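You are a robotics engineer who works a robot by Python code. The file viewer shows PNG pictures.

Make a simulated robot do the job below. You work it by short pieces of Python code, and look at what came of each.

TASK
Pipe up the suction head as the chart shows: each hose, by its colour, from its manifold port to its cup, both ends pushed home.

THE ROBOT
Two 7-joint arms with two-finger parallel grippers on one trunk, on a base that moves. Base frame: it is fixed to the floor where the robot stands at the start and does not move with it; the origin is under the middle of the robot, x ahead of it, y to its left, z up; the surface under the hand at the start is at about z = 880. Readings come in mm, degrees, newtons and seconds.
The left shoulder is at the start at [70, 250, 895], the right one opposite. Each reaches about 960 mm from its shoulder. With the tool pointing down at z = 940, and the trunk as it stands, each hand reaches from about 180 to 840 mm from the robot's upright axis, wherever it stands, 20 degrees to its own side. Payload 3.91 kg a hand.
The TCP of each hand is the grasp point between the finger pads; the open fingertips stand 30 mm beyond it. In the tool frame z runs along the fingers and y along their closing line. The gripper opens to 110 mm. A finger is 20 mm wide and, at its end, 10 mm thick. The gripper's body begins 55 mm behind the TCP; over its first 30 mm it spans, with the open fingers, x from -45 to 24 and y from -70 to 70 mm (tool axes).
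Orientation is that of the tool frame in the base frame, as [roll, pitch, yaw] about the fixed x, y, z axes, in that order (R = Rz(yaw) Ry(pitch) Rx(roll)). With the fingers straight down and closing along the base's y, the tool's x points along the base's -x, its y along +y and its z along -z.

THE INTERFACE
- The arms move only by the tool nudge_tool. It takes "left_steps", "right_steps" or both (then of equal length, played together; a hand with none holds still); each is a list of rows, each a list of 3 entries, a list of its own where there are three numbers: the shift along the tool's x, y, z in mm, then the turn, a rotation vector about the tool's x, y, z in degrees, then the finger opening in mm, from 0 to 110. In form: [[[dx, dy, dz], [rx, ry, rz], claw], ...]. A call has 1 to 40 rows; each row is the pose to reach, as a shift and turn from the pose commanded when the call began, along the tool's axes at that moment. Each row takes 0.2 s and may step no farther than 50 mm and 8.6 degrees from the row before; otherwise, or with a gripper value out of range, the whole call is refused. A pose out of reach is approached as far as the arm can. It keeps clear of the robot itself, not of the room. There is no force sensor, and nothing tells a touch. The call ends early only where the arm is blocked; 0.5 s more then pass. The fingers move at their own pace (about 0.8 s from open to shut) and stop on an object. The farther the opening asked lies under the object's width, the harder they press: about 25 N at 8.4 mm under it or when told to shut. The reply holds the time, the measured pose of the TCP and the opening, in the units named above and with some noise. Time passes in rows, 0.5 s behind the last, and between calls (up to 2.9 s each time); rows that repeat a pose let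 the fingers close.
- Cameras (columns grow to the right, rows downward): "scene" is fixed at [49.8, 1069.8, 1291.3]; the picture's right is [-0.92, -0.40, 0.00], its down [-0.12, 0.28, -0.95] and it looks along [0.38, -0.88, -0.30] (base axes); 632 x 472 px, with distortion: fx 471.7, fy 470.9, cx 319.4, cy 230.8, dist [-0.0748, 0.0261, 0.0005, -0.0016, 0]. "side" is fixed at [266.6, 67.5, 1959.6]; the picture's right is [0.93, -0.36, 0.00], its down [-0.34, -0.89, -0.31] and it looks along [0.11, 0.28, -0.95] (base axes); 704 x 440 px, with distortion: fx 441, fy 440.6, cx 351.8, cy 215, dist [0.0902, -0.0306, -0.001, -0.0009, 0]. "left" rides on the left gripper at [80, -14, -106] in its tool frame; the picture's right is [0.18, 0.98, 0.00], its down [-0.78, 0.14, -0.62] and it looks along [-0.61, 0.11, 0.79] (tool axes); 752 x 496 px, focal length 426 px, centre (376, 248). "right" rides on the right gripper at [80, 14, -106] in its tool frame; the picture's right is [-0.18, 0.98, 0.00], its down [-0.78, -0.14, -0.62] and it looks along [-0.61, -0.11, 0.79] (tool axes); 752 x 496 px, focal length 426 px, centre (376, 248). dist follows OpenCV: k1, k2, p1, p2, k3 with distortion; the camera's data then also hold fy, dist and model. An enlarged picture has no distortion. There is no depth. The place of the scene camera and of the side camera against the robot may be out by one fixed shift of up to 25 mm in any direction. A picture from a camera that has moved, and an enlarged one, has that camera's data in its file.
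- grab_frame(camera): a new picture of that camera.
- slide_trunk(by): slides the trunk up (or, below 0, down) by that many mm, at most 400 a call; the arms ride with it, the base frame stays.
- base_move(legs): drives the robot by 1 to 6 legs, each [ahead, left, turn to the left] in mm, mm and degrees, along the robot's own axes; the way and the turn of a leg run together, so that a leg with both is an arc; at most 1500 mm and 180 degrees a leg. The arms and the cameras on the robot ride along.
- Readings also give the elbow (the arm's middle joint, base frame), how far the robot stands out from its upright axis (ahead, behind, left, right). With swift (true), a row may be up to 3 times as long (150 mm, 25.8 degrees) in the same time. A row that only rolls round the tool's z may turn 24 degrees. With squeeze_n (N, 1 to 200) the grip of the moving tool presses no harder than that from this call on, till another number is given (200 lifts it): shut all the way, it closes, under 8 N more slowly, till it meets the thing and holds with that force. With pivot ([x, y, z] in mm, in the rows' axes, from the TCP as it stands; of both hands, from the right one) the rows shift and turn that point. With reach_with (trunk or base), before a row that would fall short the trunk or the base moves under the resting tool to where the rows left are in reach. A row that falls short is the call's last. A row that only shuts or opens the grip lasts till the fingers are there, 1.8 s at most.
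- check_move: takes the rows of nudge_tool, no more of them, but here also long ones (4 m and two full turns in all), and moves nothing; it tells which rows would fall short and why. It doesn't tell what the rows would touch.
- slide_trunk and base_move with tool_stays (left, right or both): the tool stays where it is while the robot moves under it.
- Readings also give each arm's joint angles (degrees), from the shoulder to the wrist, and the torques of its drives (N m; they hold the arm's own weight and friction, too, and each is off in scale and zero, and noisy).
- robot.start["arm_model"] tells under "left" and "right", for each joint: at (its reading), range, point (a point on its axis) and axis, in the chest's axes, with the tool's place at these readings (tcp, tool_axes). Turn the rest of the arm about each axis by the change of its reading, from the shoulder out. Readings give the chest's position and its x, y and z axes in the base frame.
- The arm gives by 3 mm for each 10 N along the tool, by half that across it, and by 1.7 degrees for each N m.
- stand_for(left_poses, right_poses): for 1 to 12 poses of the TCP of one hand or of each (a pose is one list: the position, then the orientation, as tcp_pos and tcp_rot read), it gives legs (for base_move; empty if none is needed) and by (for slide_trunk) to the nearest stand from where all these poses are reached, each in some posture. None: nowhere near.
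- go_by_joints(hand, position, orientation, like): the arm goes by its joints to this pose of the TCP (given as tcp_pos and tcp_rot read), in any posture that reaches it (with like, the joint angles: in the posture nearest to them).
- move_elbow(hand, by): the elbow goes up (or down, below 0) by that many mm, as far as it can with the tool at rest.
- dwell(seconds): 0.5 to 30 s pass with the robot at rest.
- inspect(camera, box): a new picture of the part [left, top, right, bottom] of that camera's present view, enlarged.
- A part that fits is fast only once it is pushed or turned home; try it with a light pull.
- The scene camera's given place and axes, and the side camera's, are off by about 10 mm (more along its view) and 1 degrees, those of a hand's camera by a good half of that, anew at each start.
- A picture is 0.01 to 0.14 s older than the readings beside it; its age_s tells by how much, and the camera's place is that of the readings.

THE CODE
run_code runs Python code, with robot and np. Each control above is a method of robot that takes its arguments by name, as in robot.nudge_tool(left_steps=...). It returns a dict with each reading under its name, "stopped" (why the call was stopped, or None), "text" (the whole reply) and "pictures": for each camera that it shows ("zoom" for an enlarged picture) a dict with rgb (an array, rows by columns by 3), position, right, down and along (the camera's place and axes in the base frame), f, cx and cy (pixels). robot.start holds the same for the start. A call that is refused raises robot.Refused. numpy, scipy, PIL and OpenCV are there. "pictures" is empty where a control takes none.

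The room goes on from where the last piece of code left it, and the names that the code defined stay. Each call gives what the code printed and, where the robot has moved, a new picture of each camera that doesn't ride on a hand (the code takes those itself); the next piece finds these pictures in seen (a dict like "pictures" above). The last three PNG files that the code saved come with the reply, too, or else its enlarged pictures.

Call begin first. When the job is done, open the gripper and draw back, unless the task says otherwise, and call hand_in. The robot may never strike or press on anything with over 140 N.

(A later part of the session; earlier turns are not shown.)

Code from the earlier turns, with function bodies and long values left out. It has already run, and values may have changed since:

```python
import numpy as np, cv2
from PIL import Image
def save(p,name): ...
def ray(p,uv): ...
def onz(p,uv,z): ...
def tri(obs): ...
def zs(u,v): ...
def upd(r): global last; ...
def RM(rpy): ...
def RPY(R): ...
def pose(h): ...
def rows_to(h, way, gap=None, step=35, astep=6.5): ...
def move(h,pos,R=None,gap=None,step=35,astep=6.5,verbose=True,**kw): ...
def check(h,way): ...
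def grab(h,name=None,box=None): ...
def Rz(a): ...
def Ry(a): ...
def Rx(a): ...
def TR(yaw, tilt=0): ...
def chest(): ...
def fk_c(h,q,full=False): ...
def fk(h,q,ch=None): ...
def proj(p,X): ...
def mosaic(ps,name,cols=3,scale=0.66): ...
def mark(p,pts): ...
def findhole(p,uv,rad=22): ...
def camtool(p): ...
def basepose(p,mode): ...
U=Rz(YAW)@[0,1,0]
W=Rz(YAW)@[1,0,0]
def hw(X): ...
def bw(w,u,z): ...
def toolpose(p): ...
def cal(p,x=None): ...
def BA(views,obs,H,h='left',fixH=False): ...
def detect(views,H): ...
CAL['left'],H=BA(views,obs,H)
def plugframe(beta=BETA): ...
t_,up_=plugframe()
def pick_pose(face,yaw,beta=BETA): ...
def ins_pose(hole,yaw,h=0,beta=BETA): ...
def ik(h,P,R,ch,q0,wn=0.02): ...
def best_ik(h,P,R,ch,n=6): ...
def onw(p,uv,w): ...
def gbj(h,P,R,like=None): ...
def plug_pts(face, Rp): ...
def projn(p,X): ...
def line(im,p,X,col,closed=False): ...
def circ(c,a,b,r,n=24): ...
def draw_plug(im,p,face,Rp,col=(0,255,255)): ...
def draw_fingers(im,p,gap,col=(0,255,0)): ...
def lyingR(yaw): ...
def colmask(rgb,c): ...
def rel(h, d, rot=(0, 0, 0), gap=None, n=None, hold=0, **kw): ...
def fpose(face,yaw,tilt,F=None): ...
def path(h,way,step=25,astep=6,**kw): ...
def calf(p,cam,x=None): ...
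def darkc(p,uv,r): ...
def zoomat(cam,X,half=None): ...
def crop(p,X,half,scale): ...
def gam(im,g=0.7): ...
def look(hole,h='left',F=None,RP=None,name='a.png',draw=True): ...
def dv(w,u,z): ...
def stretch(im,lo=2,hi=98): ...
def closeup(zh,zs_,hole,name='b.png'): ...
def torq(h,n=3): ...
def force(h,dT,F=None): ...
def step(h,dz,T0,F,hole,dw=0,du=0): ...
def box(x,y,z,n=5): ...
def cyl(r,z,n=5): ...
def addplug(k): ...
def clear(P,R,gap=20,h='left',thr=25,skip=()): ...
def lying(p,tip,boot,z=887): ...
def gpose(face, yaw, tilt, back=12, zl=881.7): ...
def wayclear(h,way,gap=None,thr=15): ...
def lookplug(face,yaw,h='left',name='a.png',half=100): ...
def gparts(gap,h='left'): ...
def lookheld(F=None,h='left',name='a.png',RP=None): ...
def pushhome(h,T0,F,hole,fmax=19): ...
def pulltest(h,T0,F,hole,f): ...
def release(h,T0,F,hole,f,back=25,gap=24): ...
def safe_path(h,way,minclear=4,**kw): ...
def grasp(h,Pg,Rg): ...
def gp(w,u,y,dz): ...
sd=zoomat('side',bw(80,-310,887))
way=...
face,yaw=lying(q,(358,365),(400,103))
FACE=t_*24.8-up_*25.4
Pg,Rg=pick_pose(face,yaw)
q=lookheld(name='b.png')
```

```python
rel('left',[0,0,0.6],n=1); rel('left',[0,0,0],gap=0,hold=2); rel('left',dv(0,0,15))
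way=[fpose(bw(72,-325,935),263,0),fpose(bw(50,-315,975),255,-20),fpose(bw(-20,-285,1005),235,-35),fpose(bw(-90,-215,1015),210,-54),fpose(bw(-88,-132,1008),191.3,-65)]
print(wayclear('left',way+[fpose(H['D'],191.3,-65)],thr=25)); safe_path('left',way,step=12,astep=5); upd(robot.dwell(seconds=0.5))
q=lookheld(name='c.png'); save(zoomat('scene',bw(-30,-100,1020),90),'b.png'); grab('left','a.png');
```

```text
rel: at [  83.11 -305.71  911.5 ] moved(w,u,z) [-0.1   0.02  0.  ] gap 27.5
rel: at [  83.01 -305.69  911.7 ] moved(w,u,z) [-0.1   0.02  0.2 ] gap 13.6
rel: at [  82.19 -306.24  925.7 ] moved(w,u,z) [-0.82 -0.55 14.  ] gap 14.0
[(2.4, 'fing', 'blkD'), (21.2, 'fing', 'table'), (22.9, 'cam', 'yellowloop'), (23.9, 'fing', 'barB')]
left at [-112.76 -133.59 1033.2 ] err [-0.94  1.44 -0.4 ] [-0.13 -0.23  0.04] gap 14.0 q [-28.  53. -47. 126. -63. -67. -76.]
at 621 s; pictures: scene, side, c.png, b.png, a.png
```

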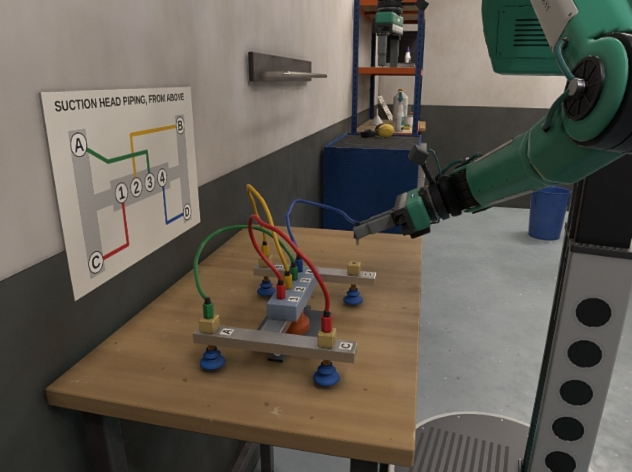

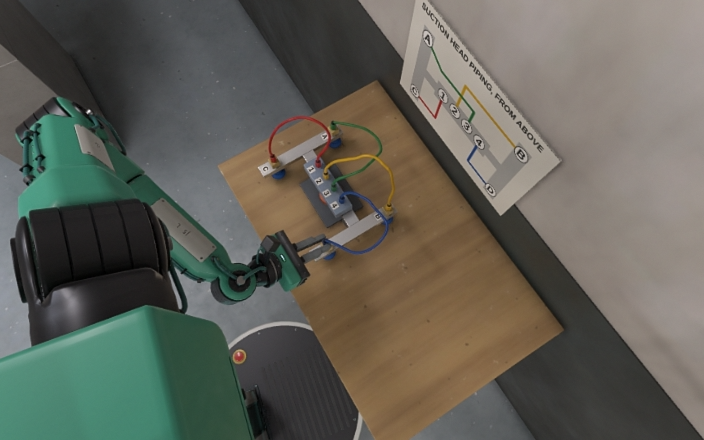

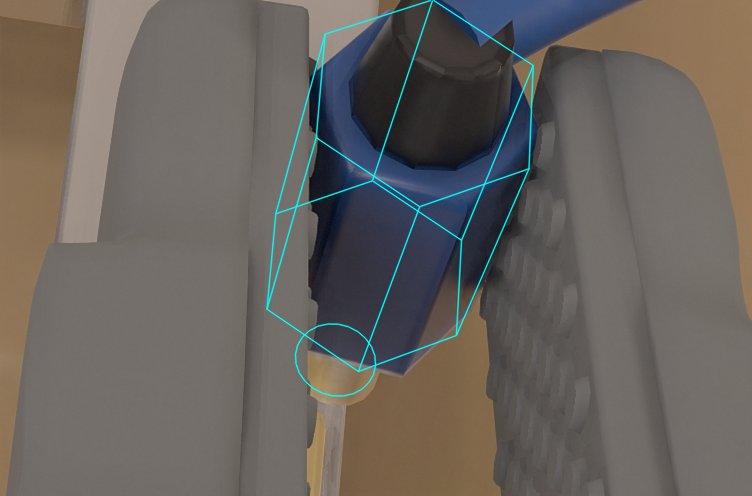

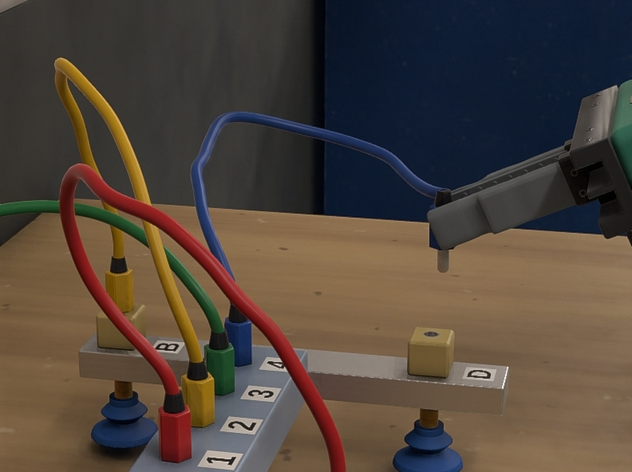

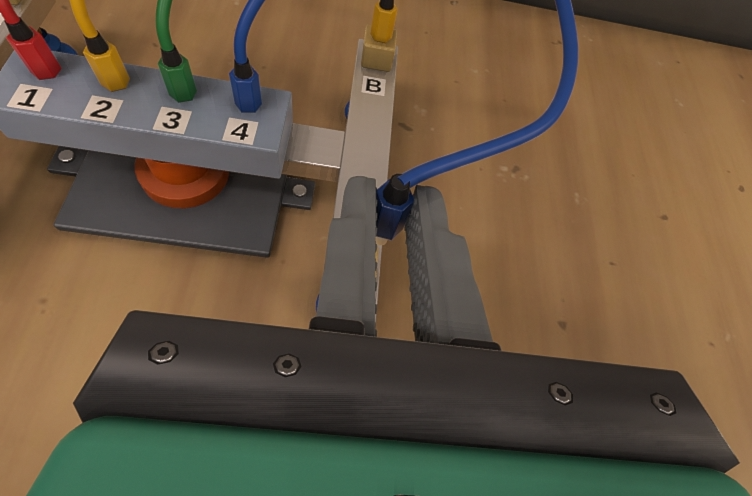

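```python
F1=FACE+up_*0.8
safe_path('left',[fpose(H['D']+[0,0,25],191.3,-65,F1)],step=6); upd(robot.dwell(seconds=0.5))
zh,zs_=look(H['D'],F=F1); closeup(zh,zs_,H['D']+[0,0,5]);
```

```text
left at [-111.1  -124.24 1013.8 ] err [ 0.93 -0.8  -2.12] [0.17 0.44 0.04] gap 14.0 q [-28.  53. -47. 122. -65. -65. -72.]
model tip - hole (w,u,z): [-0.39  0.94 12.61] axis [ 0.01 -0.   -1.  ]
at 623 s; pictures: scene, side, a.png, b.png
```

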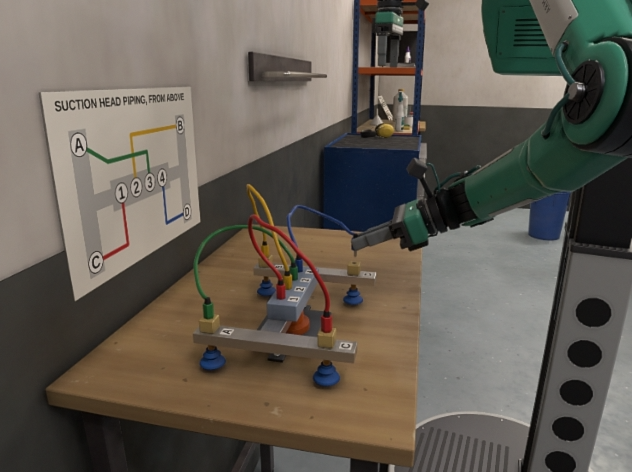

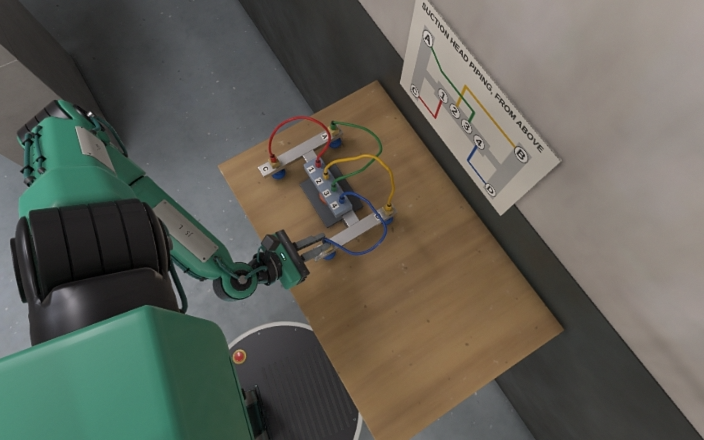

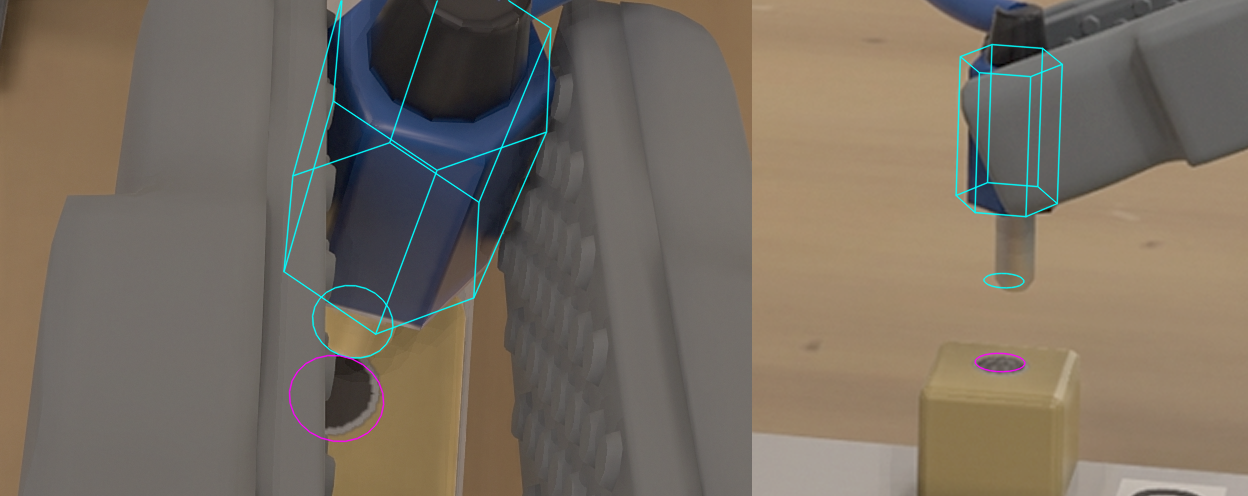

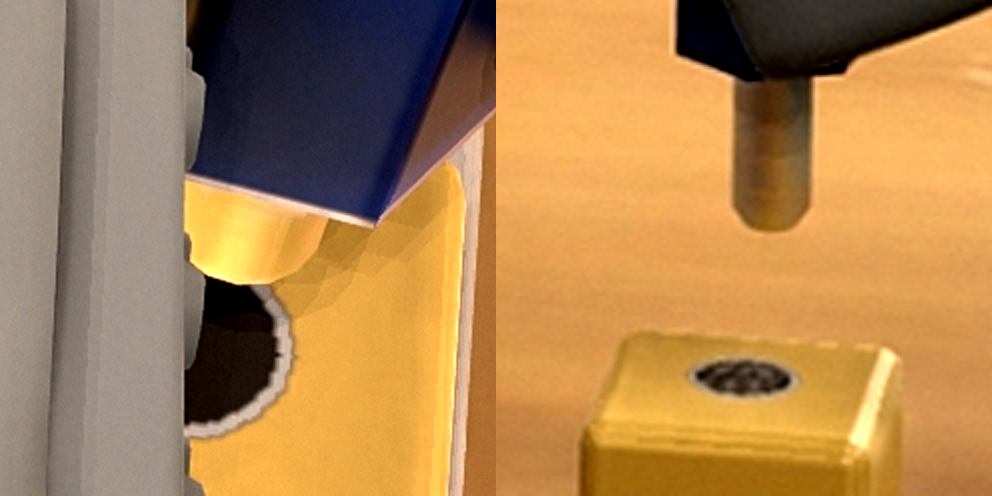

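```python
F1=FACE+up_*1.3
rel('left',dv(1.9,-0.3,-9),n=5,hold=2)
zh,zs_=look(H['D'],F=F1); closeup(zh,zs_,H['D']);
```

```text
rel: at [-109.57 -124.24 1003.6 ] moved(w,u,z) [  1.67   0.18 -10.4 ] gap 14.0
model tip - hole (w,u,z): [0.9  1.23 2.64] axis [ 0.01 -0.   -1.  ]
at 624 s; pictures: scene, side, a.png, b.png
```

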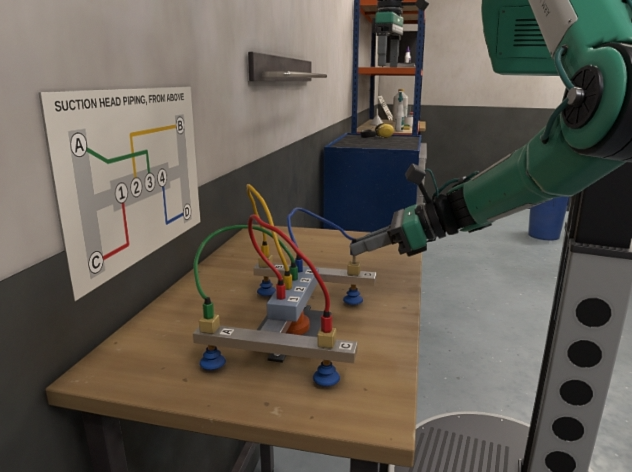

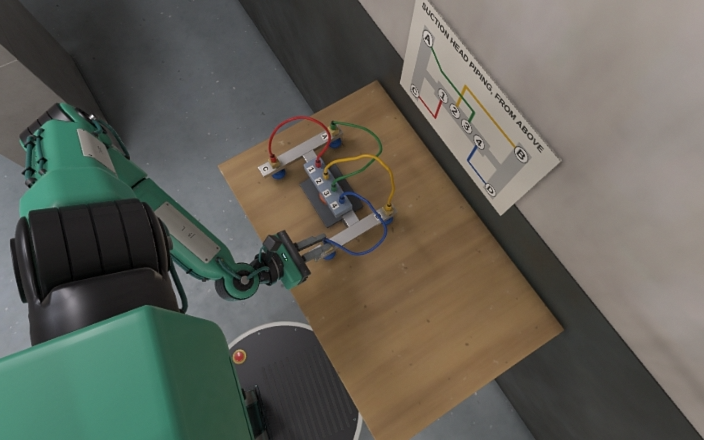

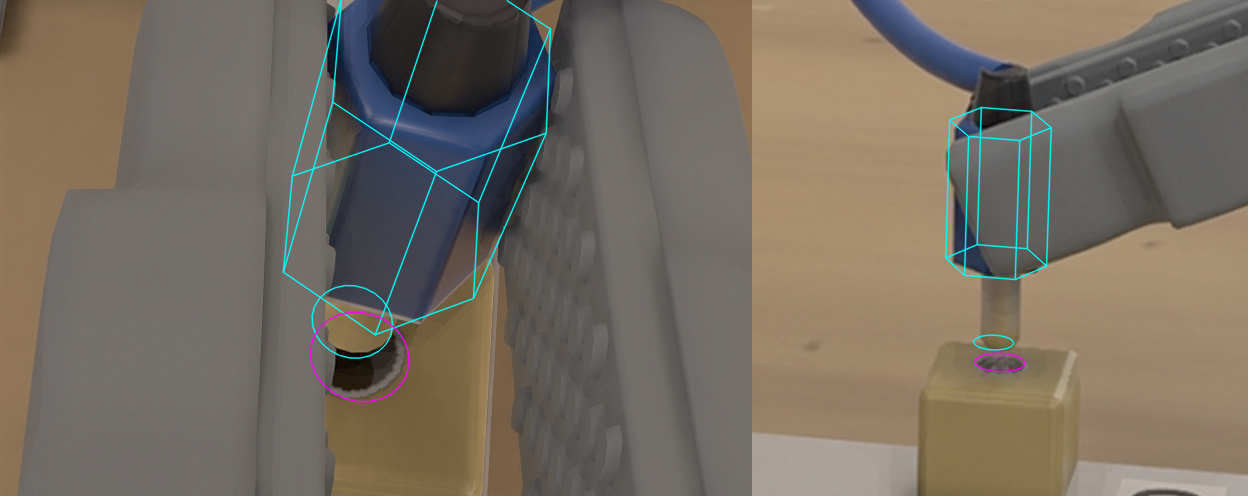

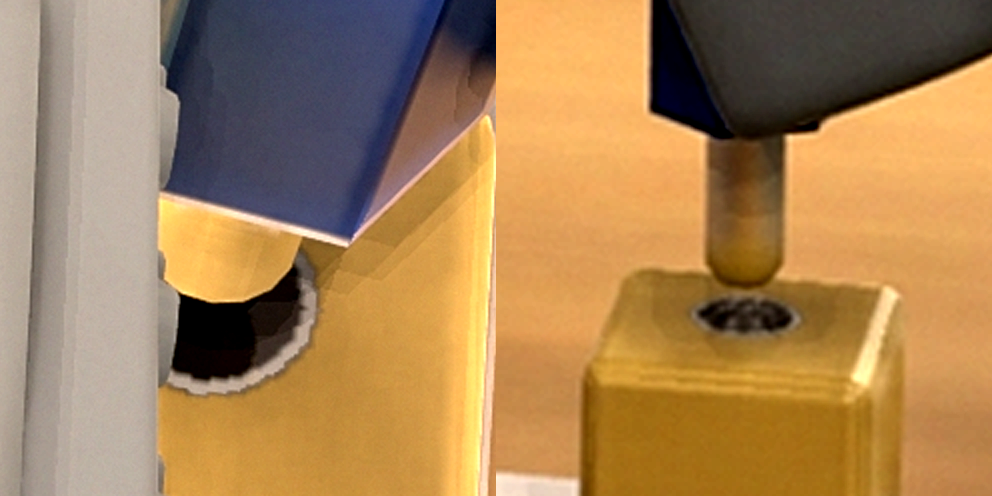

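```python
rel('left',dv(-0.2,-0.3,-2),n=3,hold=2); T0=torq('left',2)
step('left',-3,T0,F1,H['D']); step('left',-2.5,T0,F1,H['D'])
zh,zs_=look(H['D'],F=F1); closeup(zh,zs_,H['D']);
```

```text
rel: at [-109.02 -124.04 1002.1 ] moved(w,u,z) [ 0.55  0.2  -1.5 ] gap 14.0
dz -3: F [-0.33  0.38  0.46] face-hole [ 1.15  0.86 11.69] axis [ 0.01 -0.   -1.  ] gap 14.0
dz -2.5: F [-0.86 -0.83 -1.9 ] face-hole [ 0.9  -0.05 10.33] axis [ 0.01 -0.   -1.  ] gap 14.0
model tip - hole (w,u,z): [ 0.65  0.27 -4.14] axis [ 0.01 -0.   -1.  ]
at 630 s; pictures: scene, side, a.png, b.png
```

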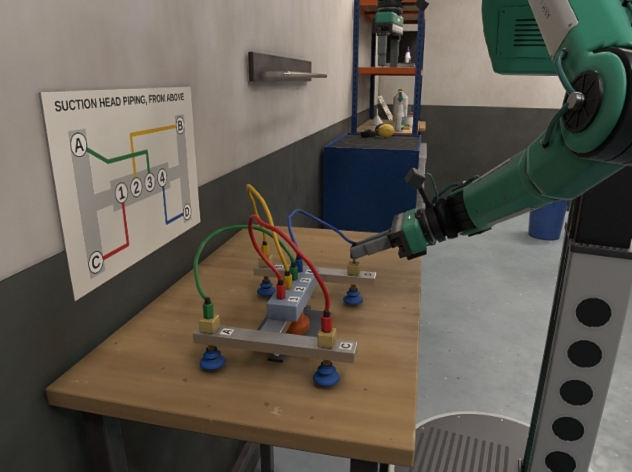

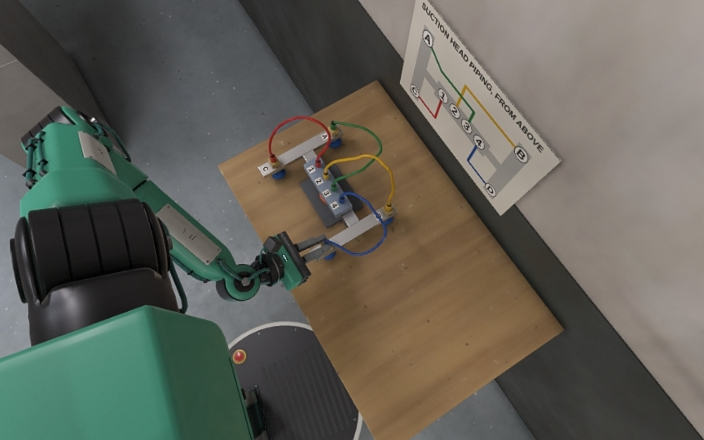

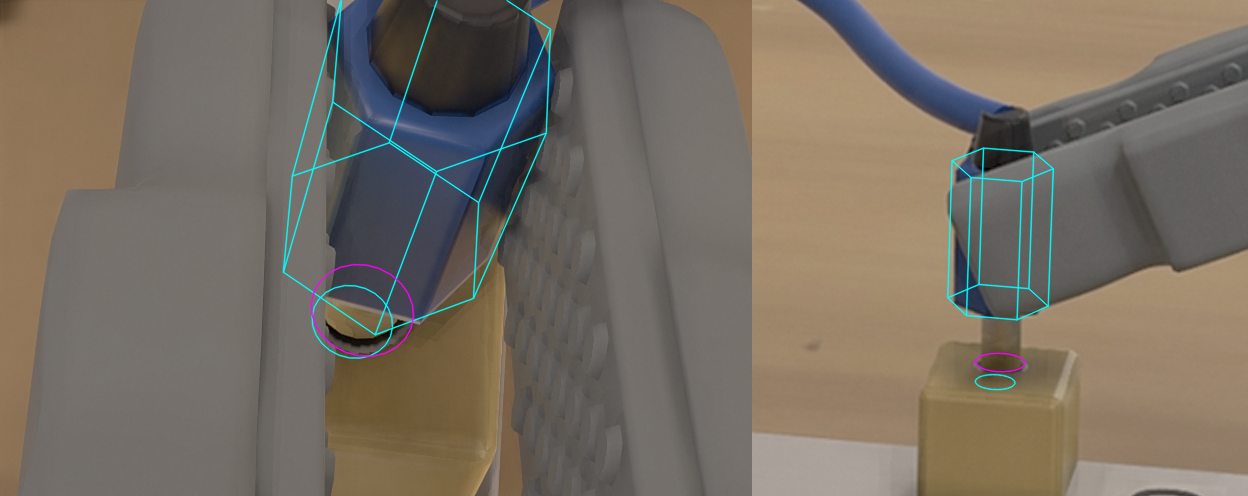

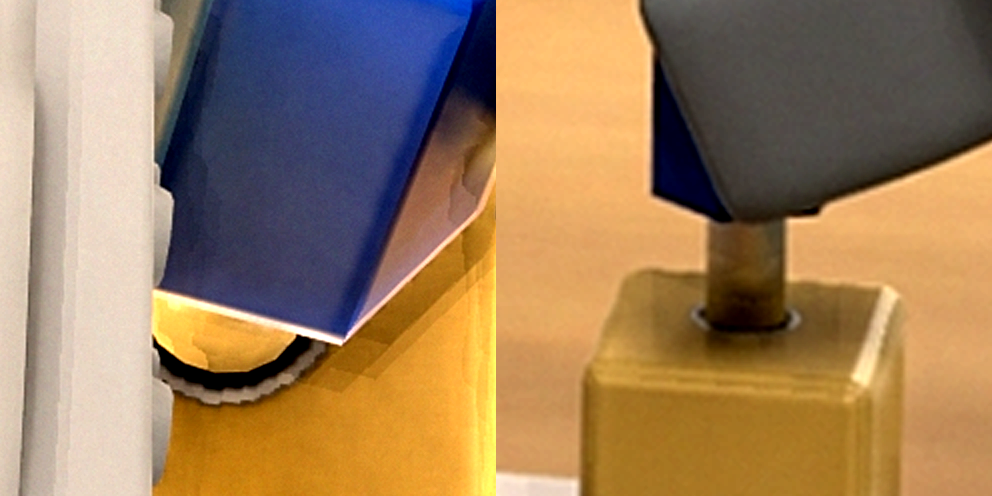

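```python
f,d=pushhome('left',T0,F1,H['D'])
zh,zs_=look(H['D'],F=F1,draw=False,name='a.png')
if d[2]<2.8:
    f,d=pulltest('left',T0,F1,H['D'],f); zh,zs_=look(H['D'],F=F1,draw=False,name='b.png')
```

```text
dz -2.5: F [ 1.74 -1.3  -5.08] face-hole [1.27 0.3  8.83] axis [ 0.01 -0.   -1.  ] gap 14.0
dz -2.5: F [-0.24 -1.26 -4.78] face-hole [ 0.55 -0.19  6.71] axis [ 0.01 -0.   -1.  ] gap 14.0
dz -2.5: F [-0.08  0.41 -9.12] face-hole [0.41 1.51 3.54] axis [ 0.02 -0.   -1.  ] gap 14.0
dz -2.5: F [  0.56  -1.93 -10.85] face-hole [1.56 0.24 4.24] axis [ 0.02 -0.   -1.  ] gap 14.0
dz -2.5: F [ 2.49 -2.17 -9.71] face-hole [-0.05 -0.33  0.36] axis [ 0.01 -0.   -1.  ] gap 14.0
dz -2.5: F [  1.59  -3.68 -16.97] face-hole [ 1.32  0.49 -0.33] axis [ 0.02  0.   -1.  ] gap 14.0
dz -2.5: F [  2.2   -4.38 -22.06] face-hole [ 1.29  0.41 -0.34] axis [ 0.03  0.   -1.  ] gap 14.0
model tip - hole (w,u,z): [  0.93   0.92 -14.93] axis [ 0.03  0.   -1.  ]
dz 8.3: F [0.71 0.2  5.68] face-hole [ 1.47  0.05 -0.94] axis [ 0. -0. -1.] gap 14.0
dz 2: F [1.59 0.46 9.66] face-hole [1.35 0.36 0.48] axis [-0. -0. -1.] gap 14.0
model tip - hole (w,u,z): [  0.93   0.62 -13.62] axis [-0. -0. -1.]
at 647 s; pictures: scene, side, a.png, b.png
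```

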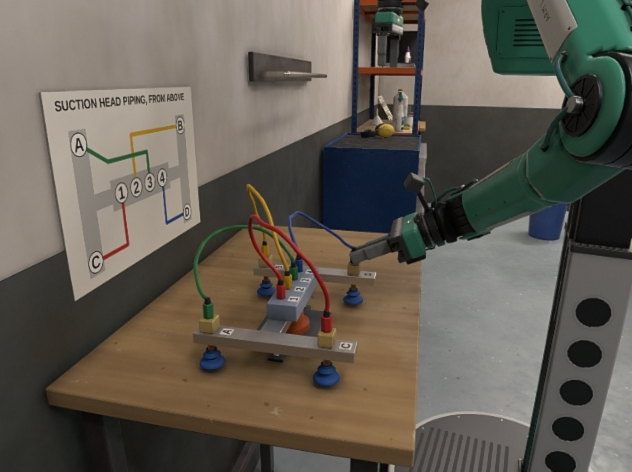

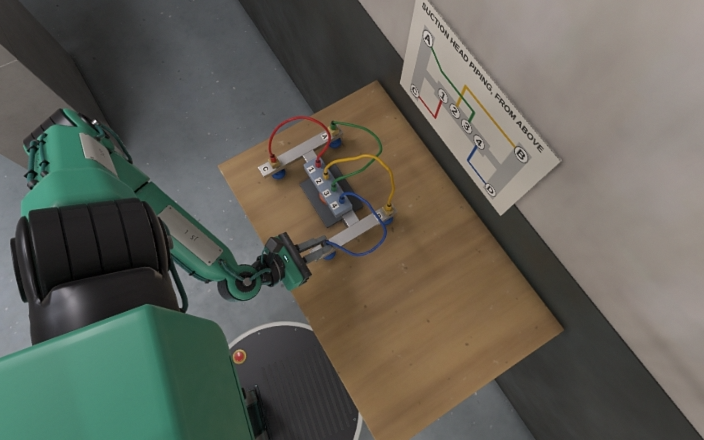

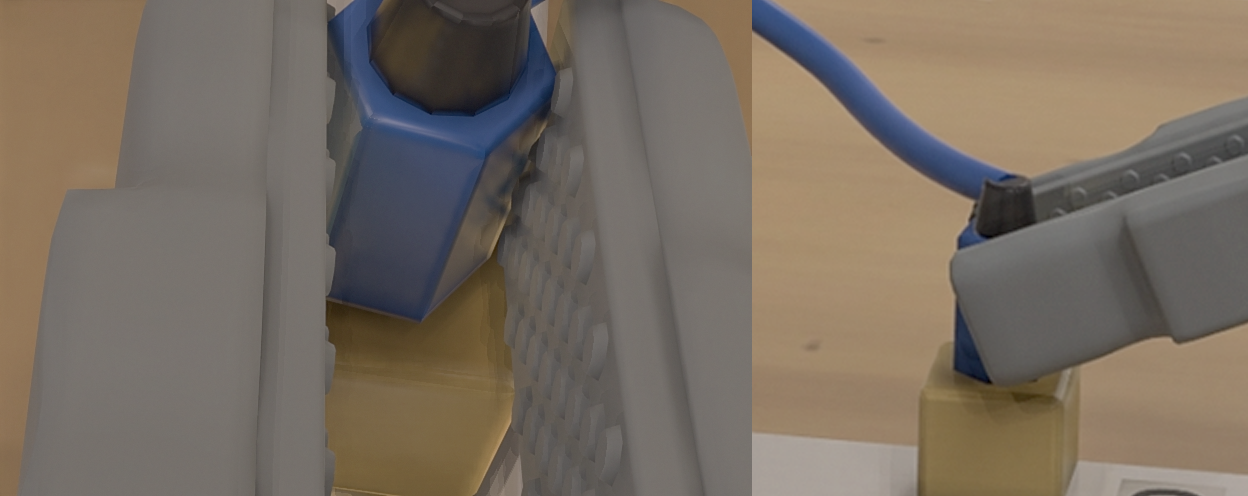

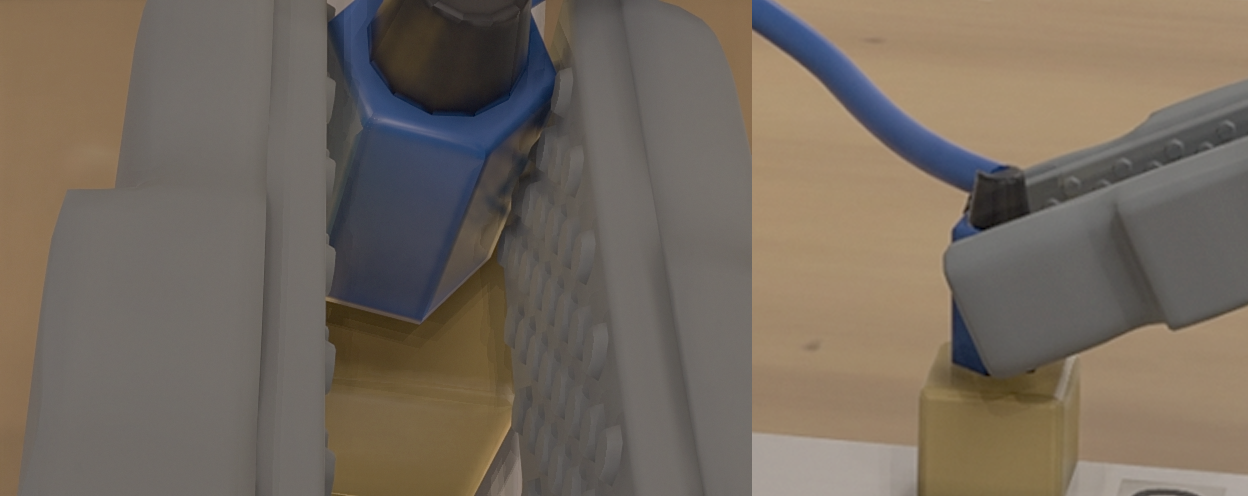

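```python
step('left',-4,T0,F1,H['D'])
f,d=pushhome('left',T0,F1,H['D'])
zh,zs_=look(H['D'],F=F1,draw=False,name='a.png')
f,d=step('left',round((-f[2]-4)/3.2,1),T0,F1,H['D'])
rel('left',[0,0,0],gap=24,hold=2)
P_,R_=pose('left'); rel('left',-R_[:,2]*25+[0,0,6]); rel('left',-R_[:,2]*20+[0,0,30]); addplug('D')
def seats(keys,name):
    ims=[]
    for k in keys:
        q=zoomat('scene',H[k]+[0,0,12]); q=crop(q,H[k]+[0,0,12],80,3); im=gam(q['rgb'])
        line(im,q,circ(H[k]+[0,0,22],W,U,7),(0,255,255),True); line(im,q,circ(H[k],W,U,7),(255,0,255),True)
        cv2.putText(im,k,(10,40),cv2.FONT_HERSHEY_SIMPLEX,1.3,(255,255,255),2); ims.append(im)
    Image.fromarray(np.vstack([np.hstack(ims[:2]),np.hstack(ims[2:])])).save(name)
seats('ABCD','b.png'); seats('1234','c.png')
```

```text
dz -4: F [ 2.67 -1.76 -2.8 ] face-hole [1.27 0.3  0.53] axis [ 0.01 -0.   -1.  ] gap 14.0
dz -2.5: F [ 2.28 -2.75 -7.74] face-hole [0.48 0.18 0.9 ] axis [ 0.02 -0.   -1.  ] gap 14.0
dz -2.5: F [  3.26  -4.05 -13.09] face-hole [ 1.55 -0.6  -1.07] axis [ 0.02  0.   -1.  ] gap 14.0
dz -2.5: F [  3.98  -5.11 -21.29] face-hole [ 1.55 -0.75 -1.06] axis [ 0.03  0.   -1.  ] gap 14.0
model tip - hole (w,u,z): [  1.52   0.47 -14.46] axis [ 0.03 -0.   -1.  ]
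dz 5.4: F [ 2.63 -2.88 -7.38] face-hole [ 1.63 -0.58 -1.01] axis [ 0.02 -0.   -1.  ] gap 14.0
rel: at [-108.53 -125.16  984.1 ] moved(w,u,z) [ 0.16  0.78 -1.1 ] gap 23.5
rel: at [-131.02 -124.44 1000.1 ] moved(w,u,z) [-22.49   0.72  16.  ] gap 23.5
rel: at [-149.97 -123.81 1039.6 ] moved(w,u,z) [-18.94   0.62  39.5 ] gap 23.5
at 660 s; pictures: scene, side, a.png, b.png, c.png
```

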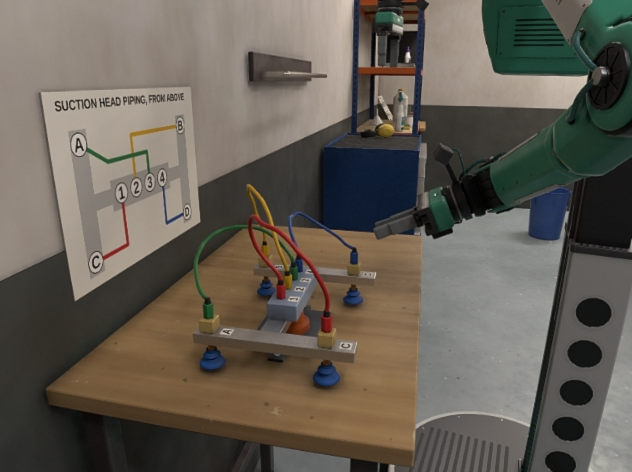

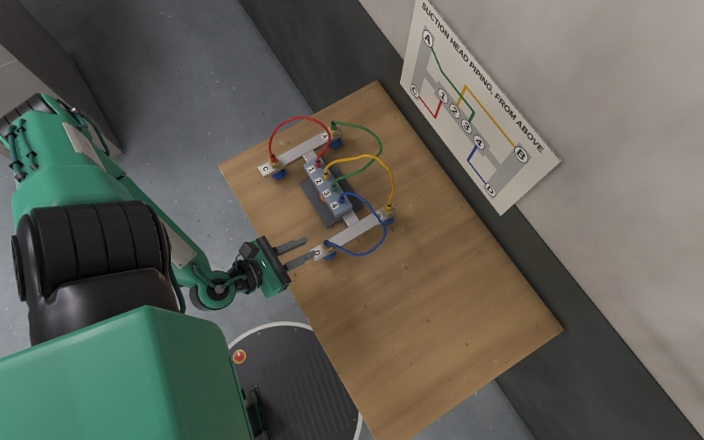

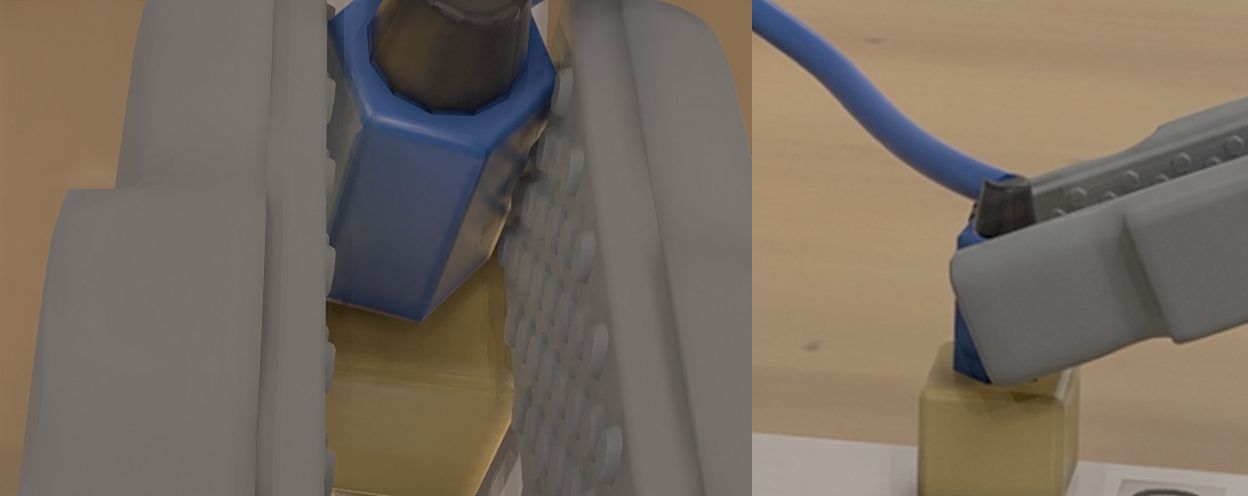

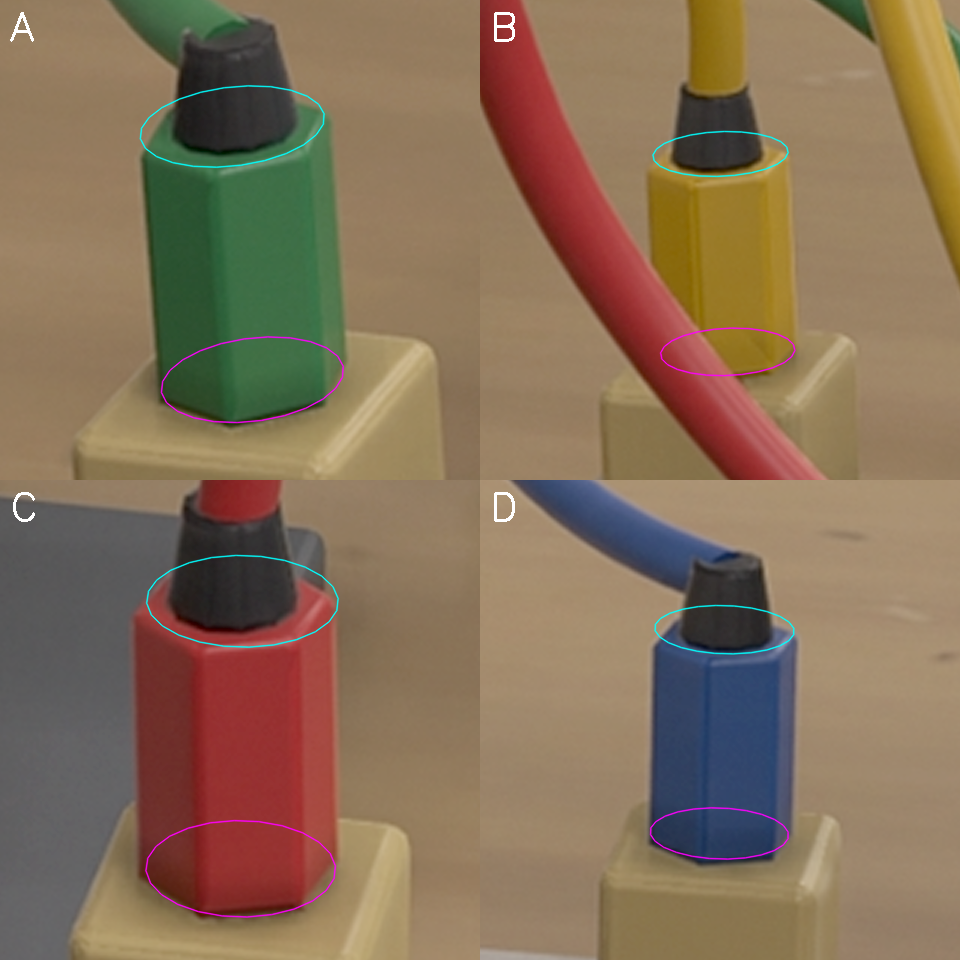

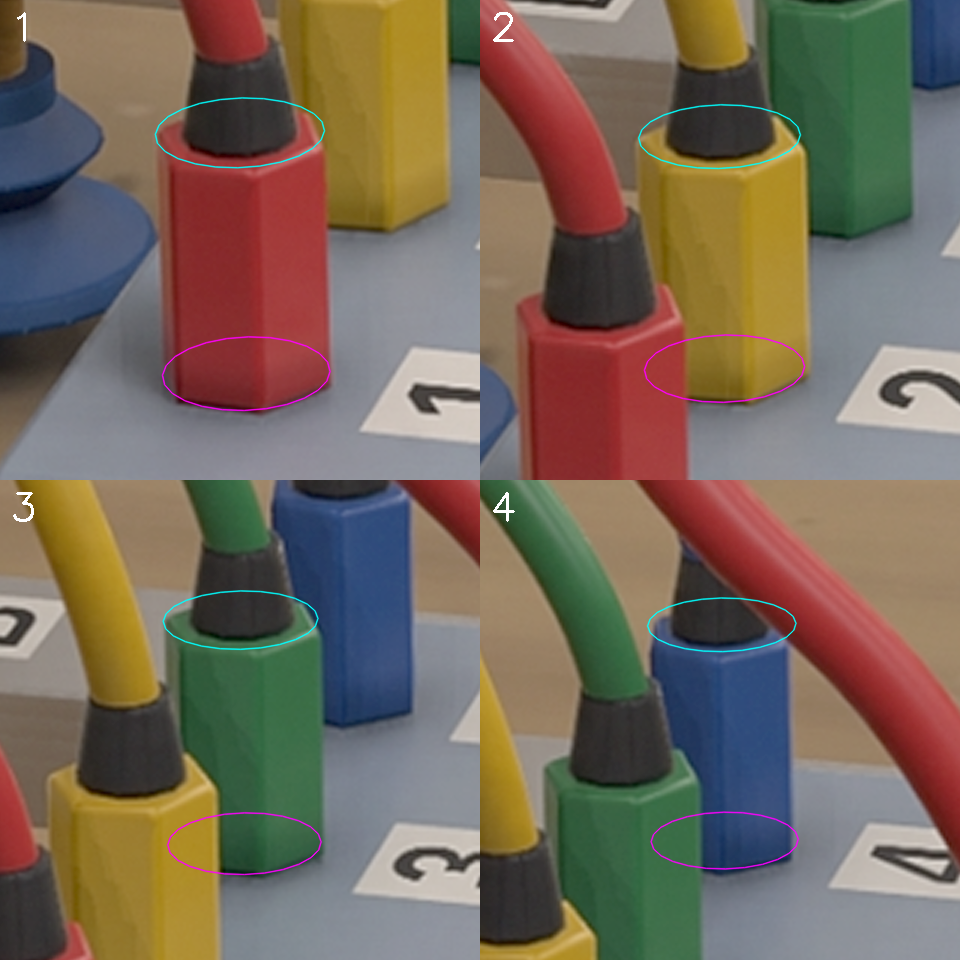

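```python
P,R=pose('left')
print(P,hw(P))
try:
    print(safe_path('left',[(P+dv(-30,0,60),R)]))
except Exception as e:
    print('err',e)
```

```text
[ 251.2  299.8 1039.6] [-149.97 -123.81 1039.6 ]
left at [-179.07 -125.55 1098.3 ] err [-1.22  1.52  1.3 ] [-0.02 -0.11 -0.09] gap 23.5 q [-40.  58. -48. 137. -71. -75. -75.]
{'stopped': None, 'text': "t: 660.9\nleft_tcp_pos: [223.0, 292.4, 1098.3]\nleft_tcp_rot: [179.7, -65.3, 11.8]\nleft_finger_gap: 23.5\nleft_joint angles: [-39.8, 58.0, -48.3, 136.9, -71.4, -74.8, -75.4]\nleft_joint torques: [-3.44, 8.69, -1.38, 9.34, -0.76, 0.0, -0.15]\nleft_elbow: [-63.8, 580.0, 1320.8]\nright_tcp_pos: [417.9, -234.3, 1350.0]\nright_tcp_rot: [179.9, 0.1, -180.0]\nright_finger_gap: 109.9\nright_joint angles: [134.6, 50.0, -134.0, 132.5, -73.7, 67.3, -111.5]\nright_joint torques: [16.59, -6.5, 5.97, -2.46, -0.14, 0.26, 0.1]\nright_elbow: [274.2, -546.0, 1677.3]\nleft joints allow a turn about the tool's z of: [100.0, -270.0]\ntrunk travel left (down, up): [-934.0, 6.0]\nrobot x, y, heading: [3.1, -3.0, 0.2]\nstands out: [469.0, 290.0, 661.0, 629.0]\nchest position: [2.2, 0.6, 1498.3]\nchest axes: [[1.0, 0.0, -0.0016], [0.0, 1.0, -0.0001], [0.0016, 0.0001, 1.0]]", 't': 660.9, 'left_tcp_pos': [223.0, 292.4, 1098.3], 'left_tcp_rot': [179.7, -65.3, 11.8], 'left_finger_gap': 23.5, 'left_joint angles': [-39.8, 58.0, -48.3, 136.9, -71.4, -74.8, -75.4], 'left_joint torques': [-3.44, 8.69, -1.38, 9.34, -0.76, 0.0, -0.15], 'left_elbow': [-63.8, 580.0, 1320.8], 'right_tcp_pos': [417.9, -234.3, 1350.0], 'right_tcp_rot': [179.9, 0.1, -180.0], 'right_finger_gap': 109.9, 'right_joint angles': [134.6, 50.0, -134.0, 132.5, -73.7, 67.3, -111.5], 'right_joint torques': [16.59, -6.5, 5.97, -2.46, -0.14, 0.26, 0.1], 'right_elbow': [274.2, -546.0, 1677.3],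 "left joints allow a turn about the tool's z of": [100.0, -270.0], 'trunk travel left (down, up)': [-934.0, 6.0], 'robot x, y, heading': [3.1, -3.0, 0.2], 'stands out': [469.0, 290.0, 661.0, 629.0], 'chest position': [2.2, 0.6, 1498.3], 'chest axes': [[1.0, 0.0, -0.0016], [0.0, 1.0, -0.0001], [0.0016, 0.0001, 1.0]], 'pictures': {}}
at 661 s; pictures: scene, side
```

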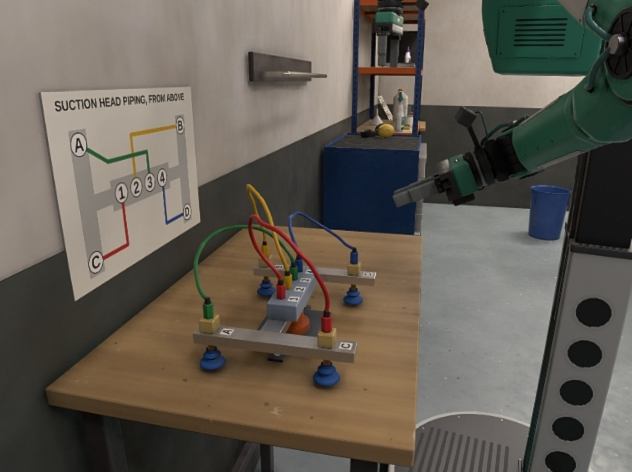

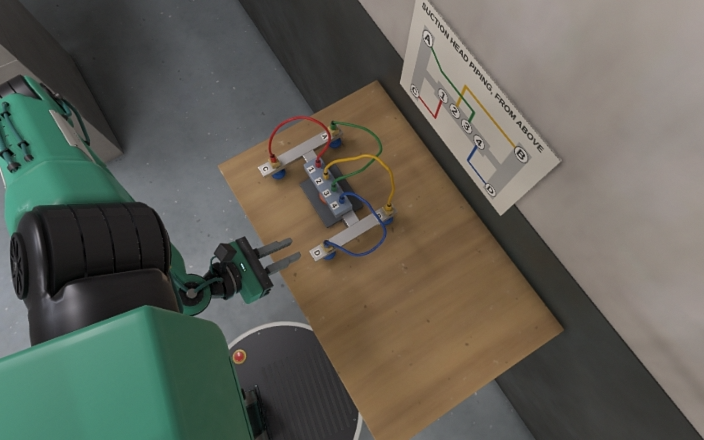

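```python
rel('left',[0,0,0],gap=110,hold=2)
upd(robot.dwell(seconds=3))
seats('ABCD','b.png')
seats('1234','c.png')
z=robot.inspect(camera='side',box=[230,90,430,280])
from PIL import Image
Image.fromarray(z['pictures']['zoom']['rgb']).save('d.png')
```

```text
rel: at [-179.11 -125.74 1098.1 ] moved(w,u,z) [-0.04 -0.2  -0.2 ] gap 110.2
at 665 s; pictures: scene, side, b.png, c.png, d.png
```

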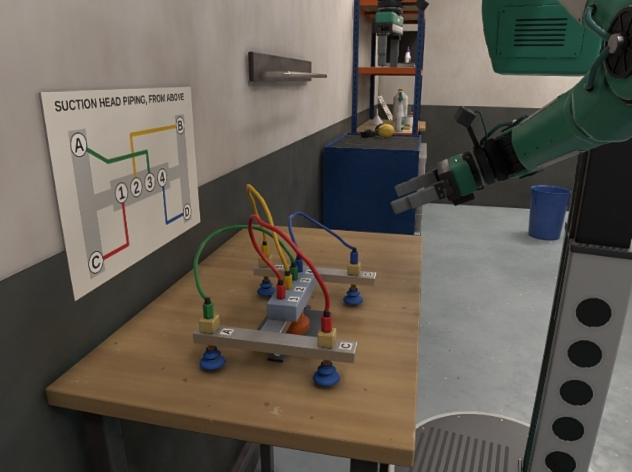

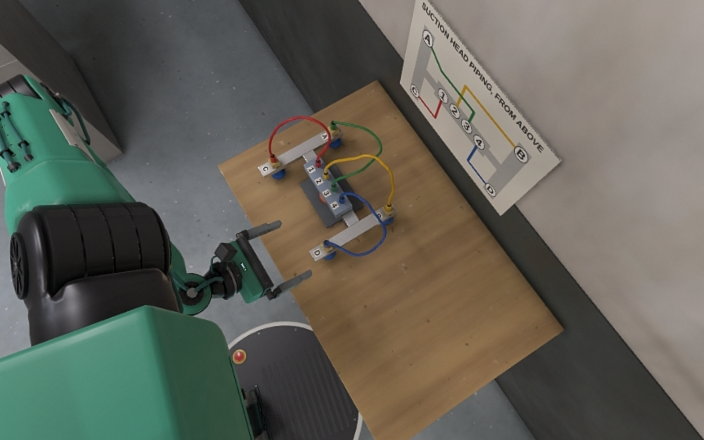

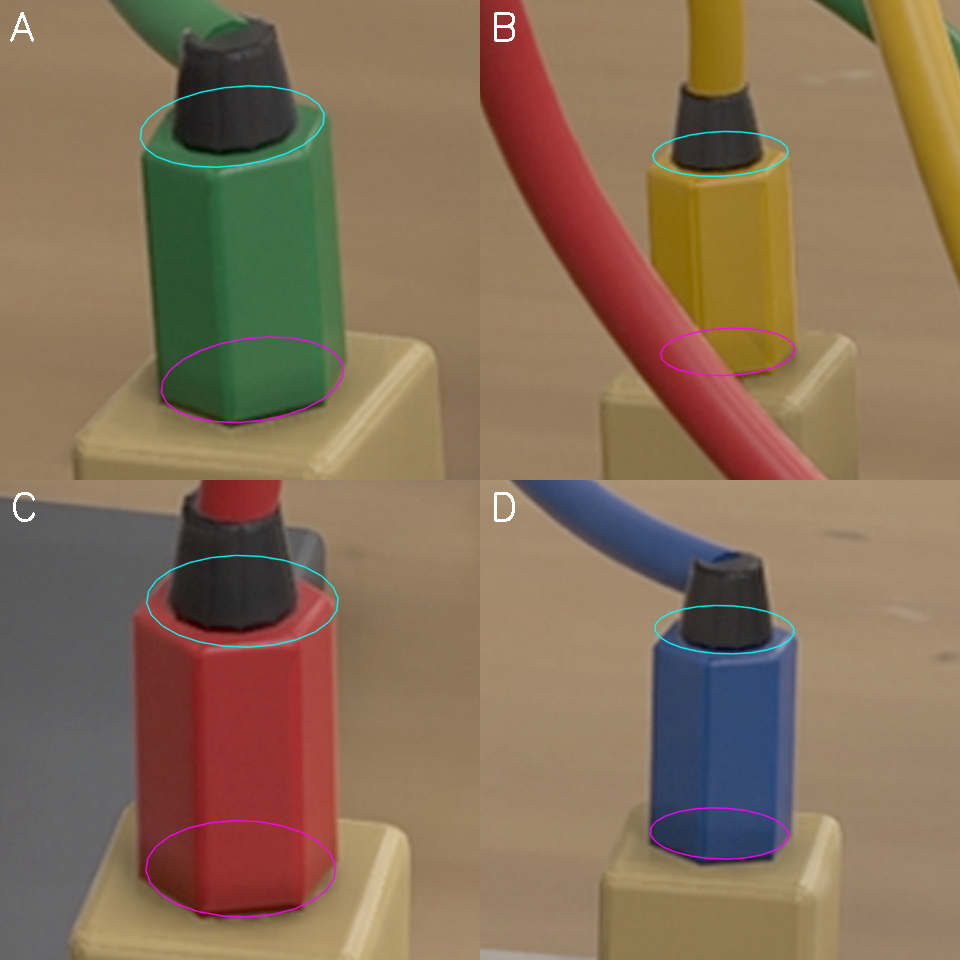

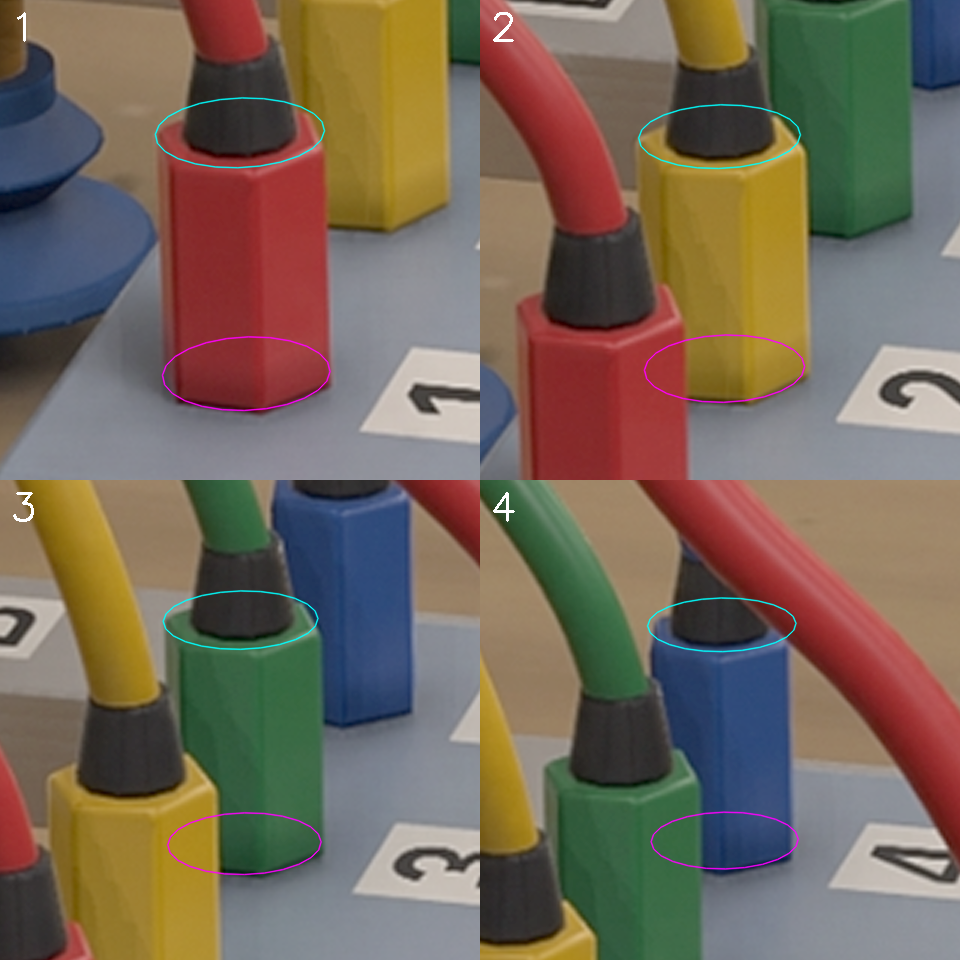

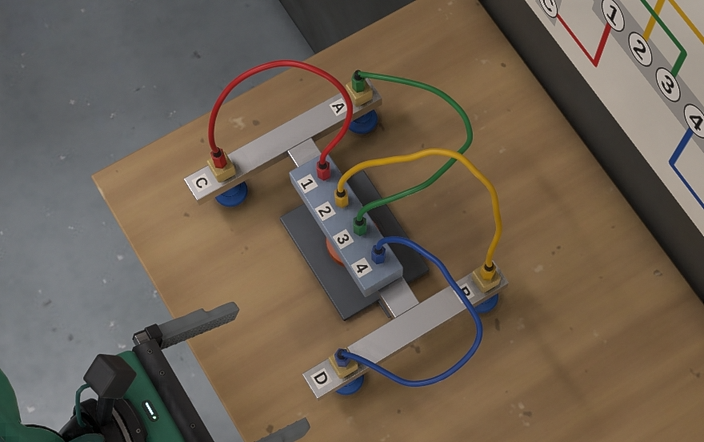

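Request:
hand_in()

```text
Handed in.
```

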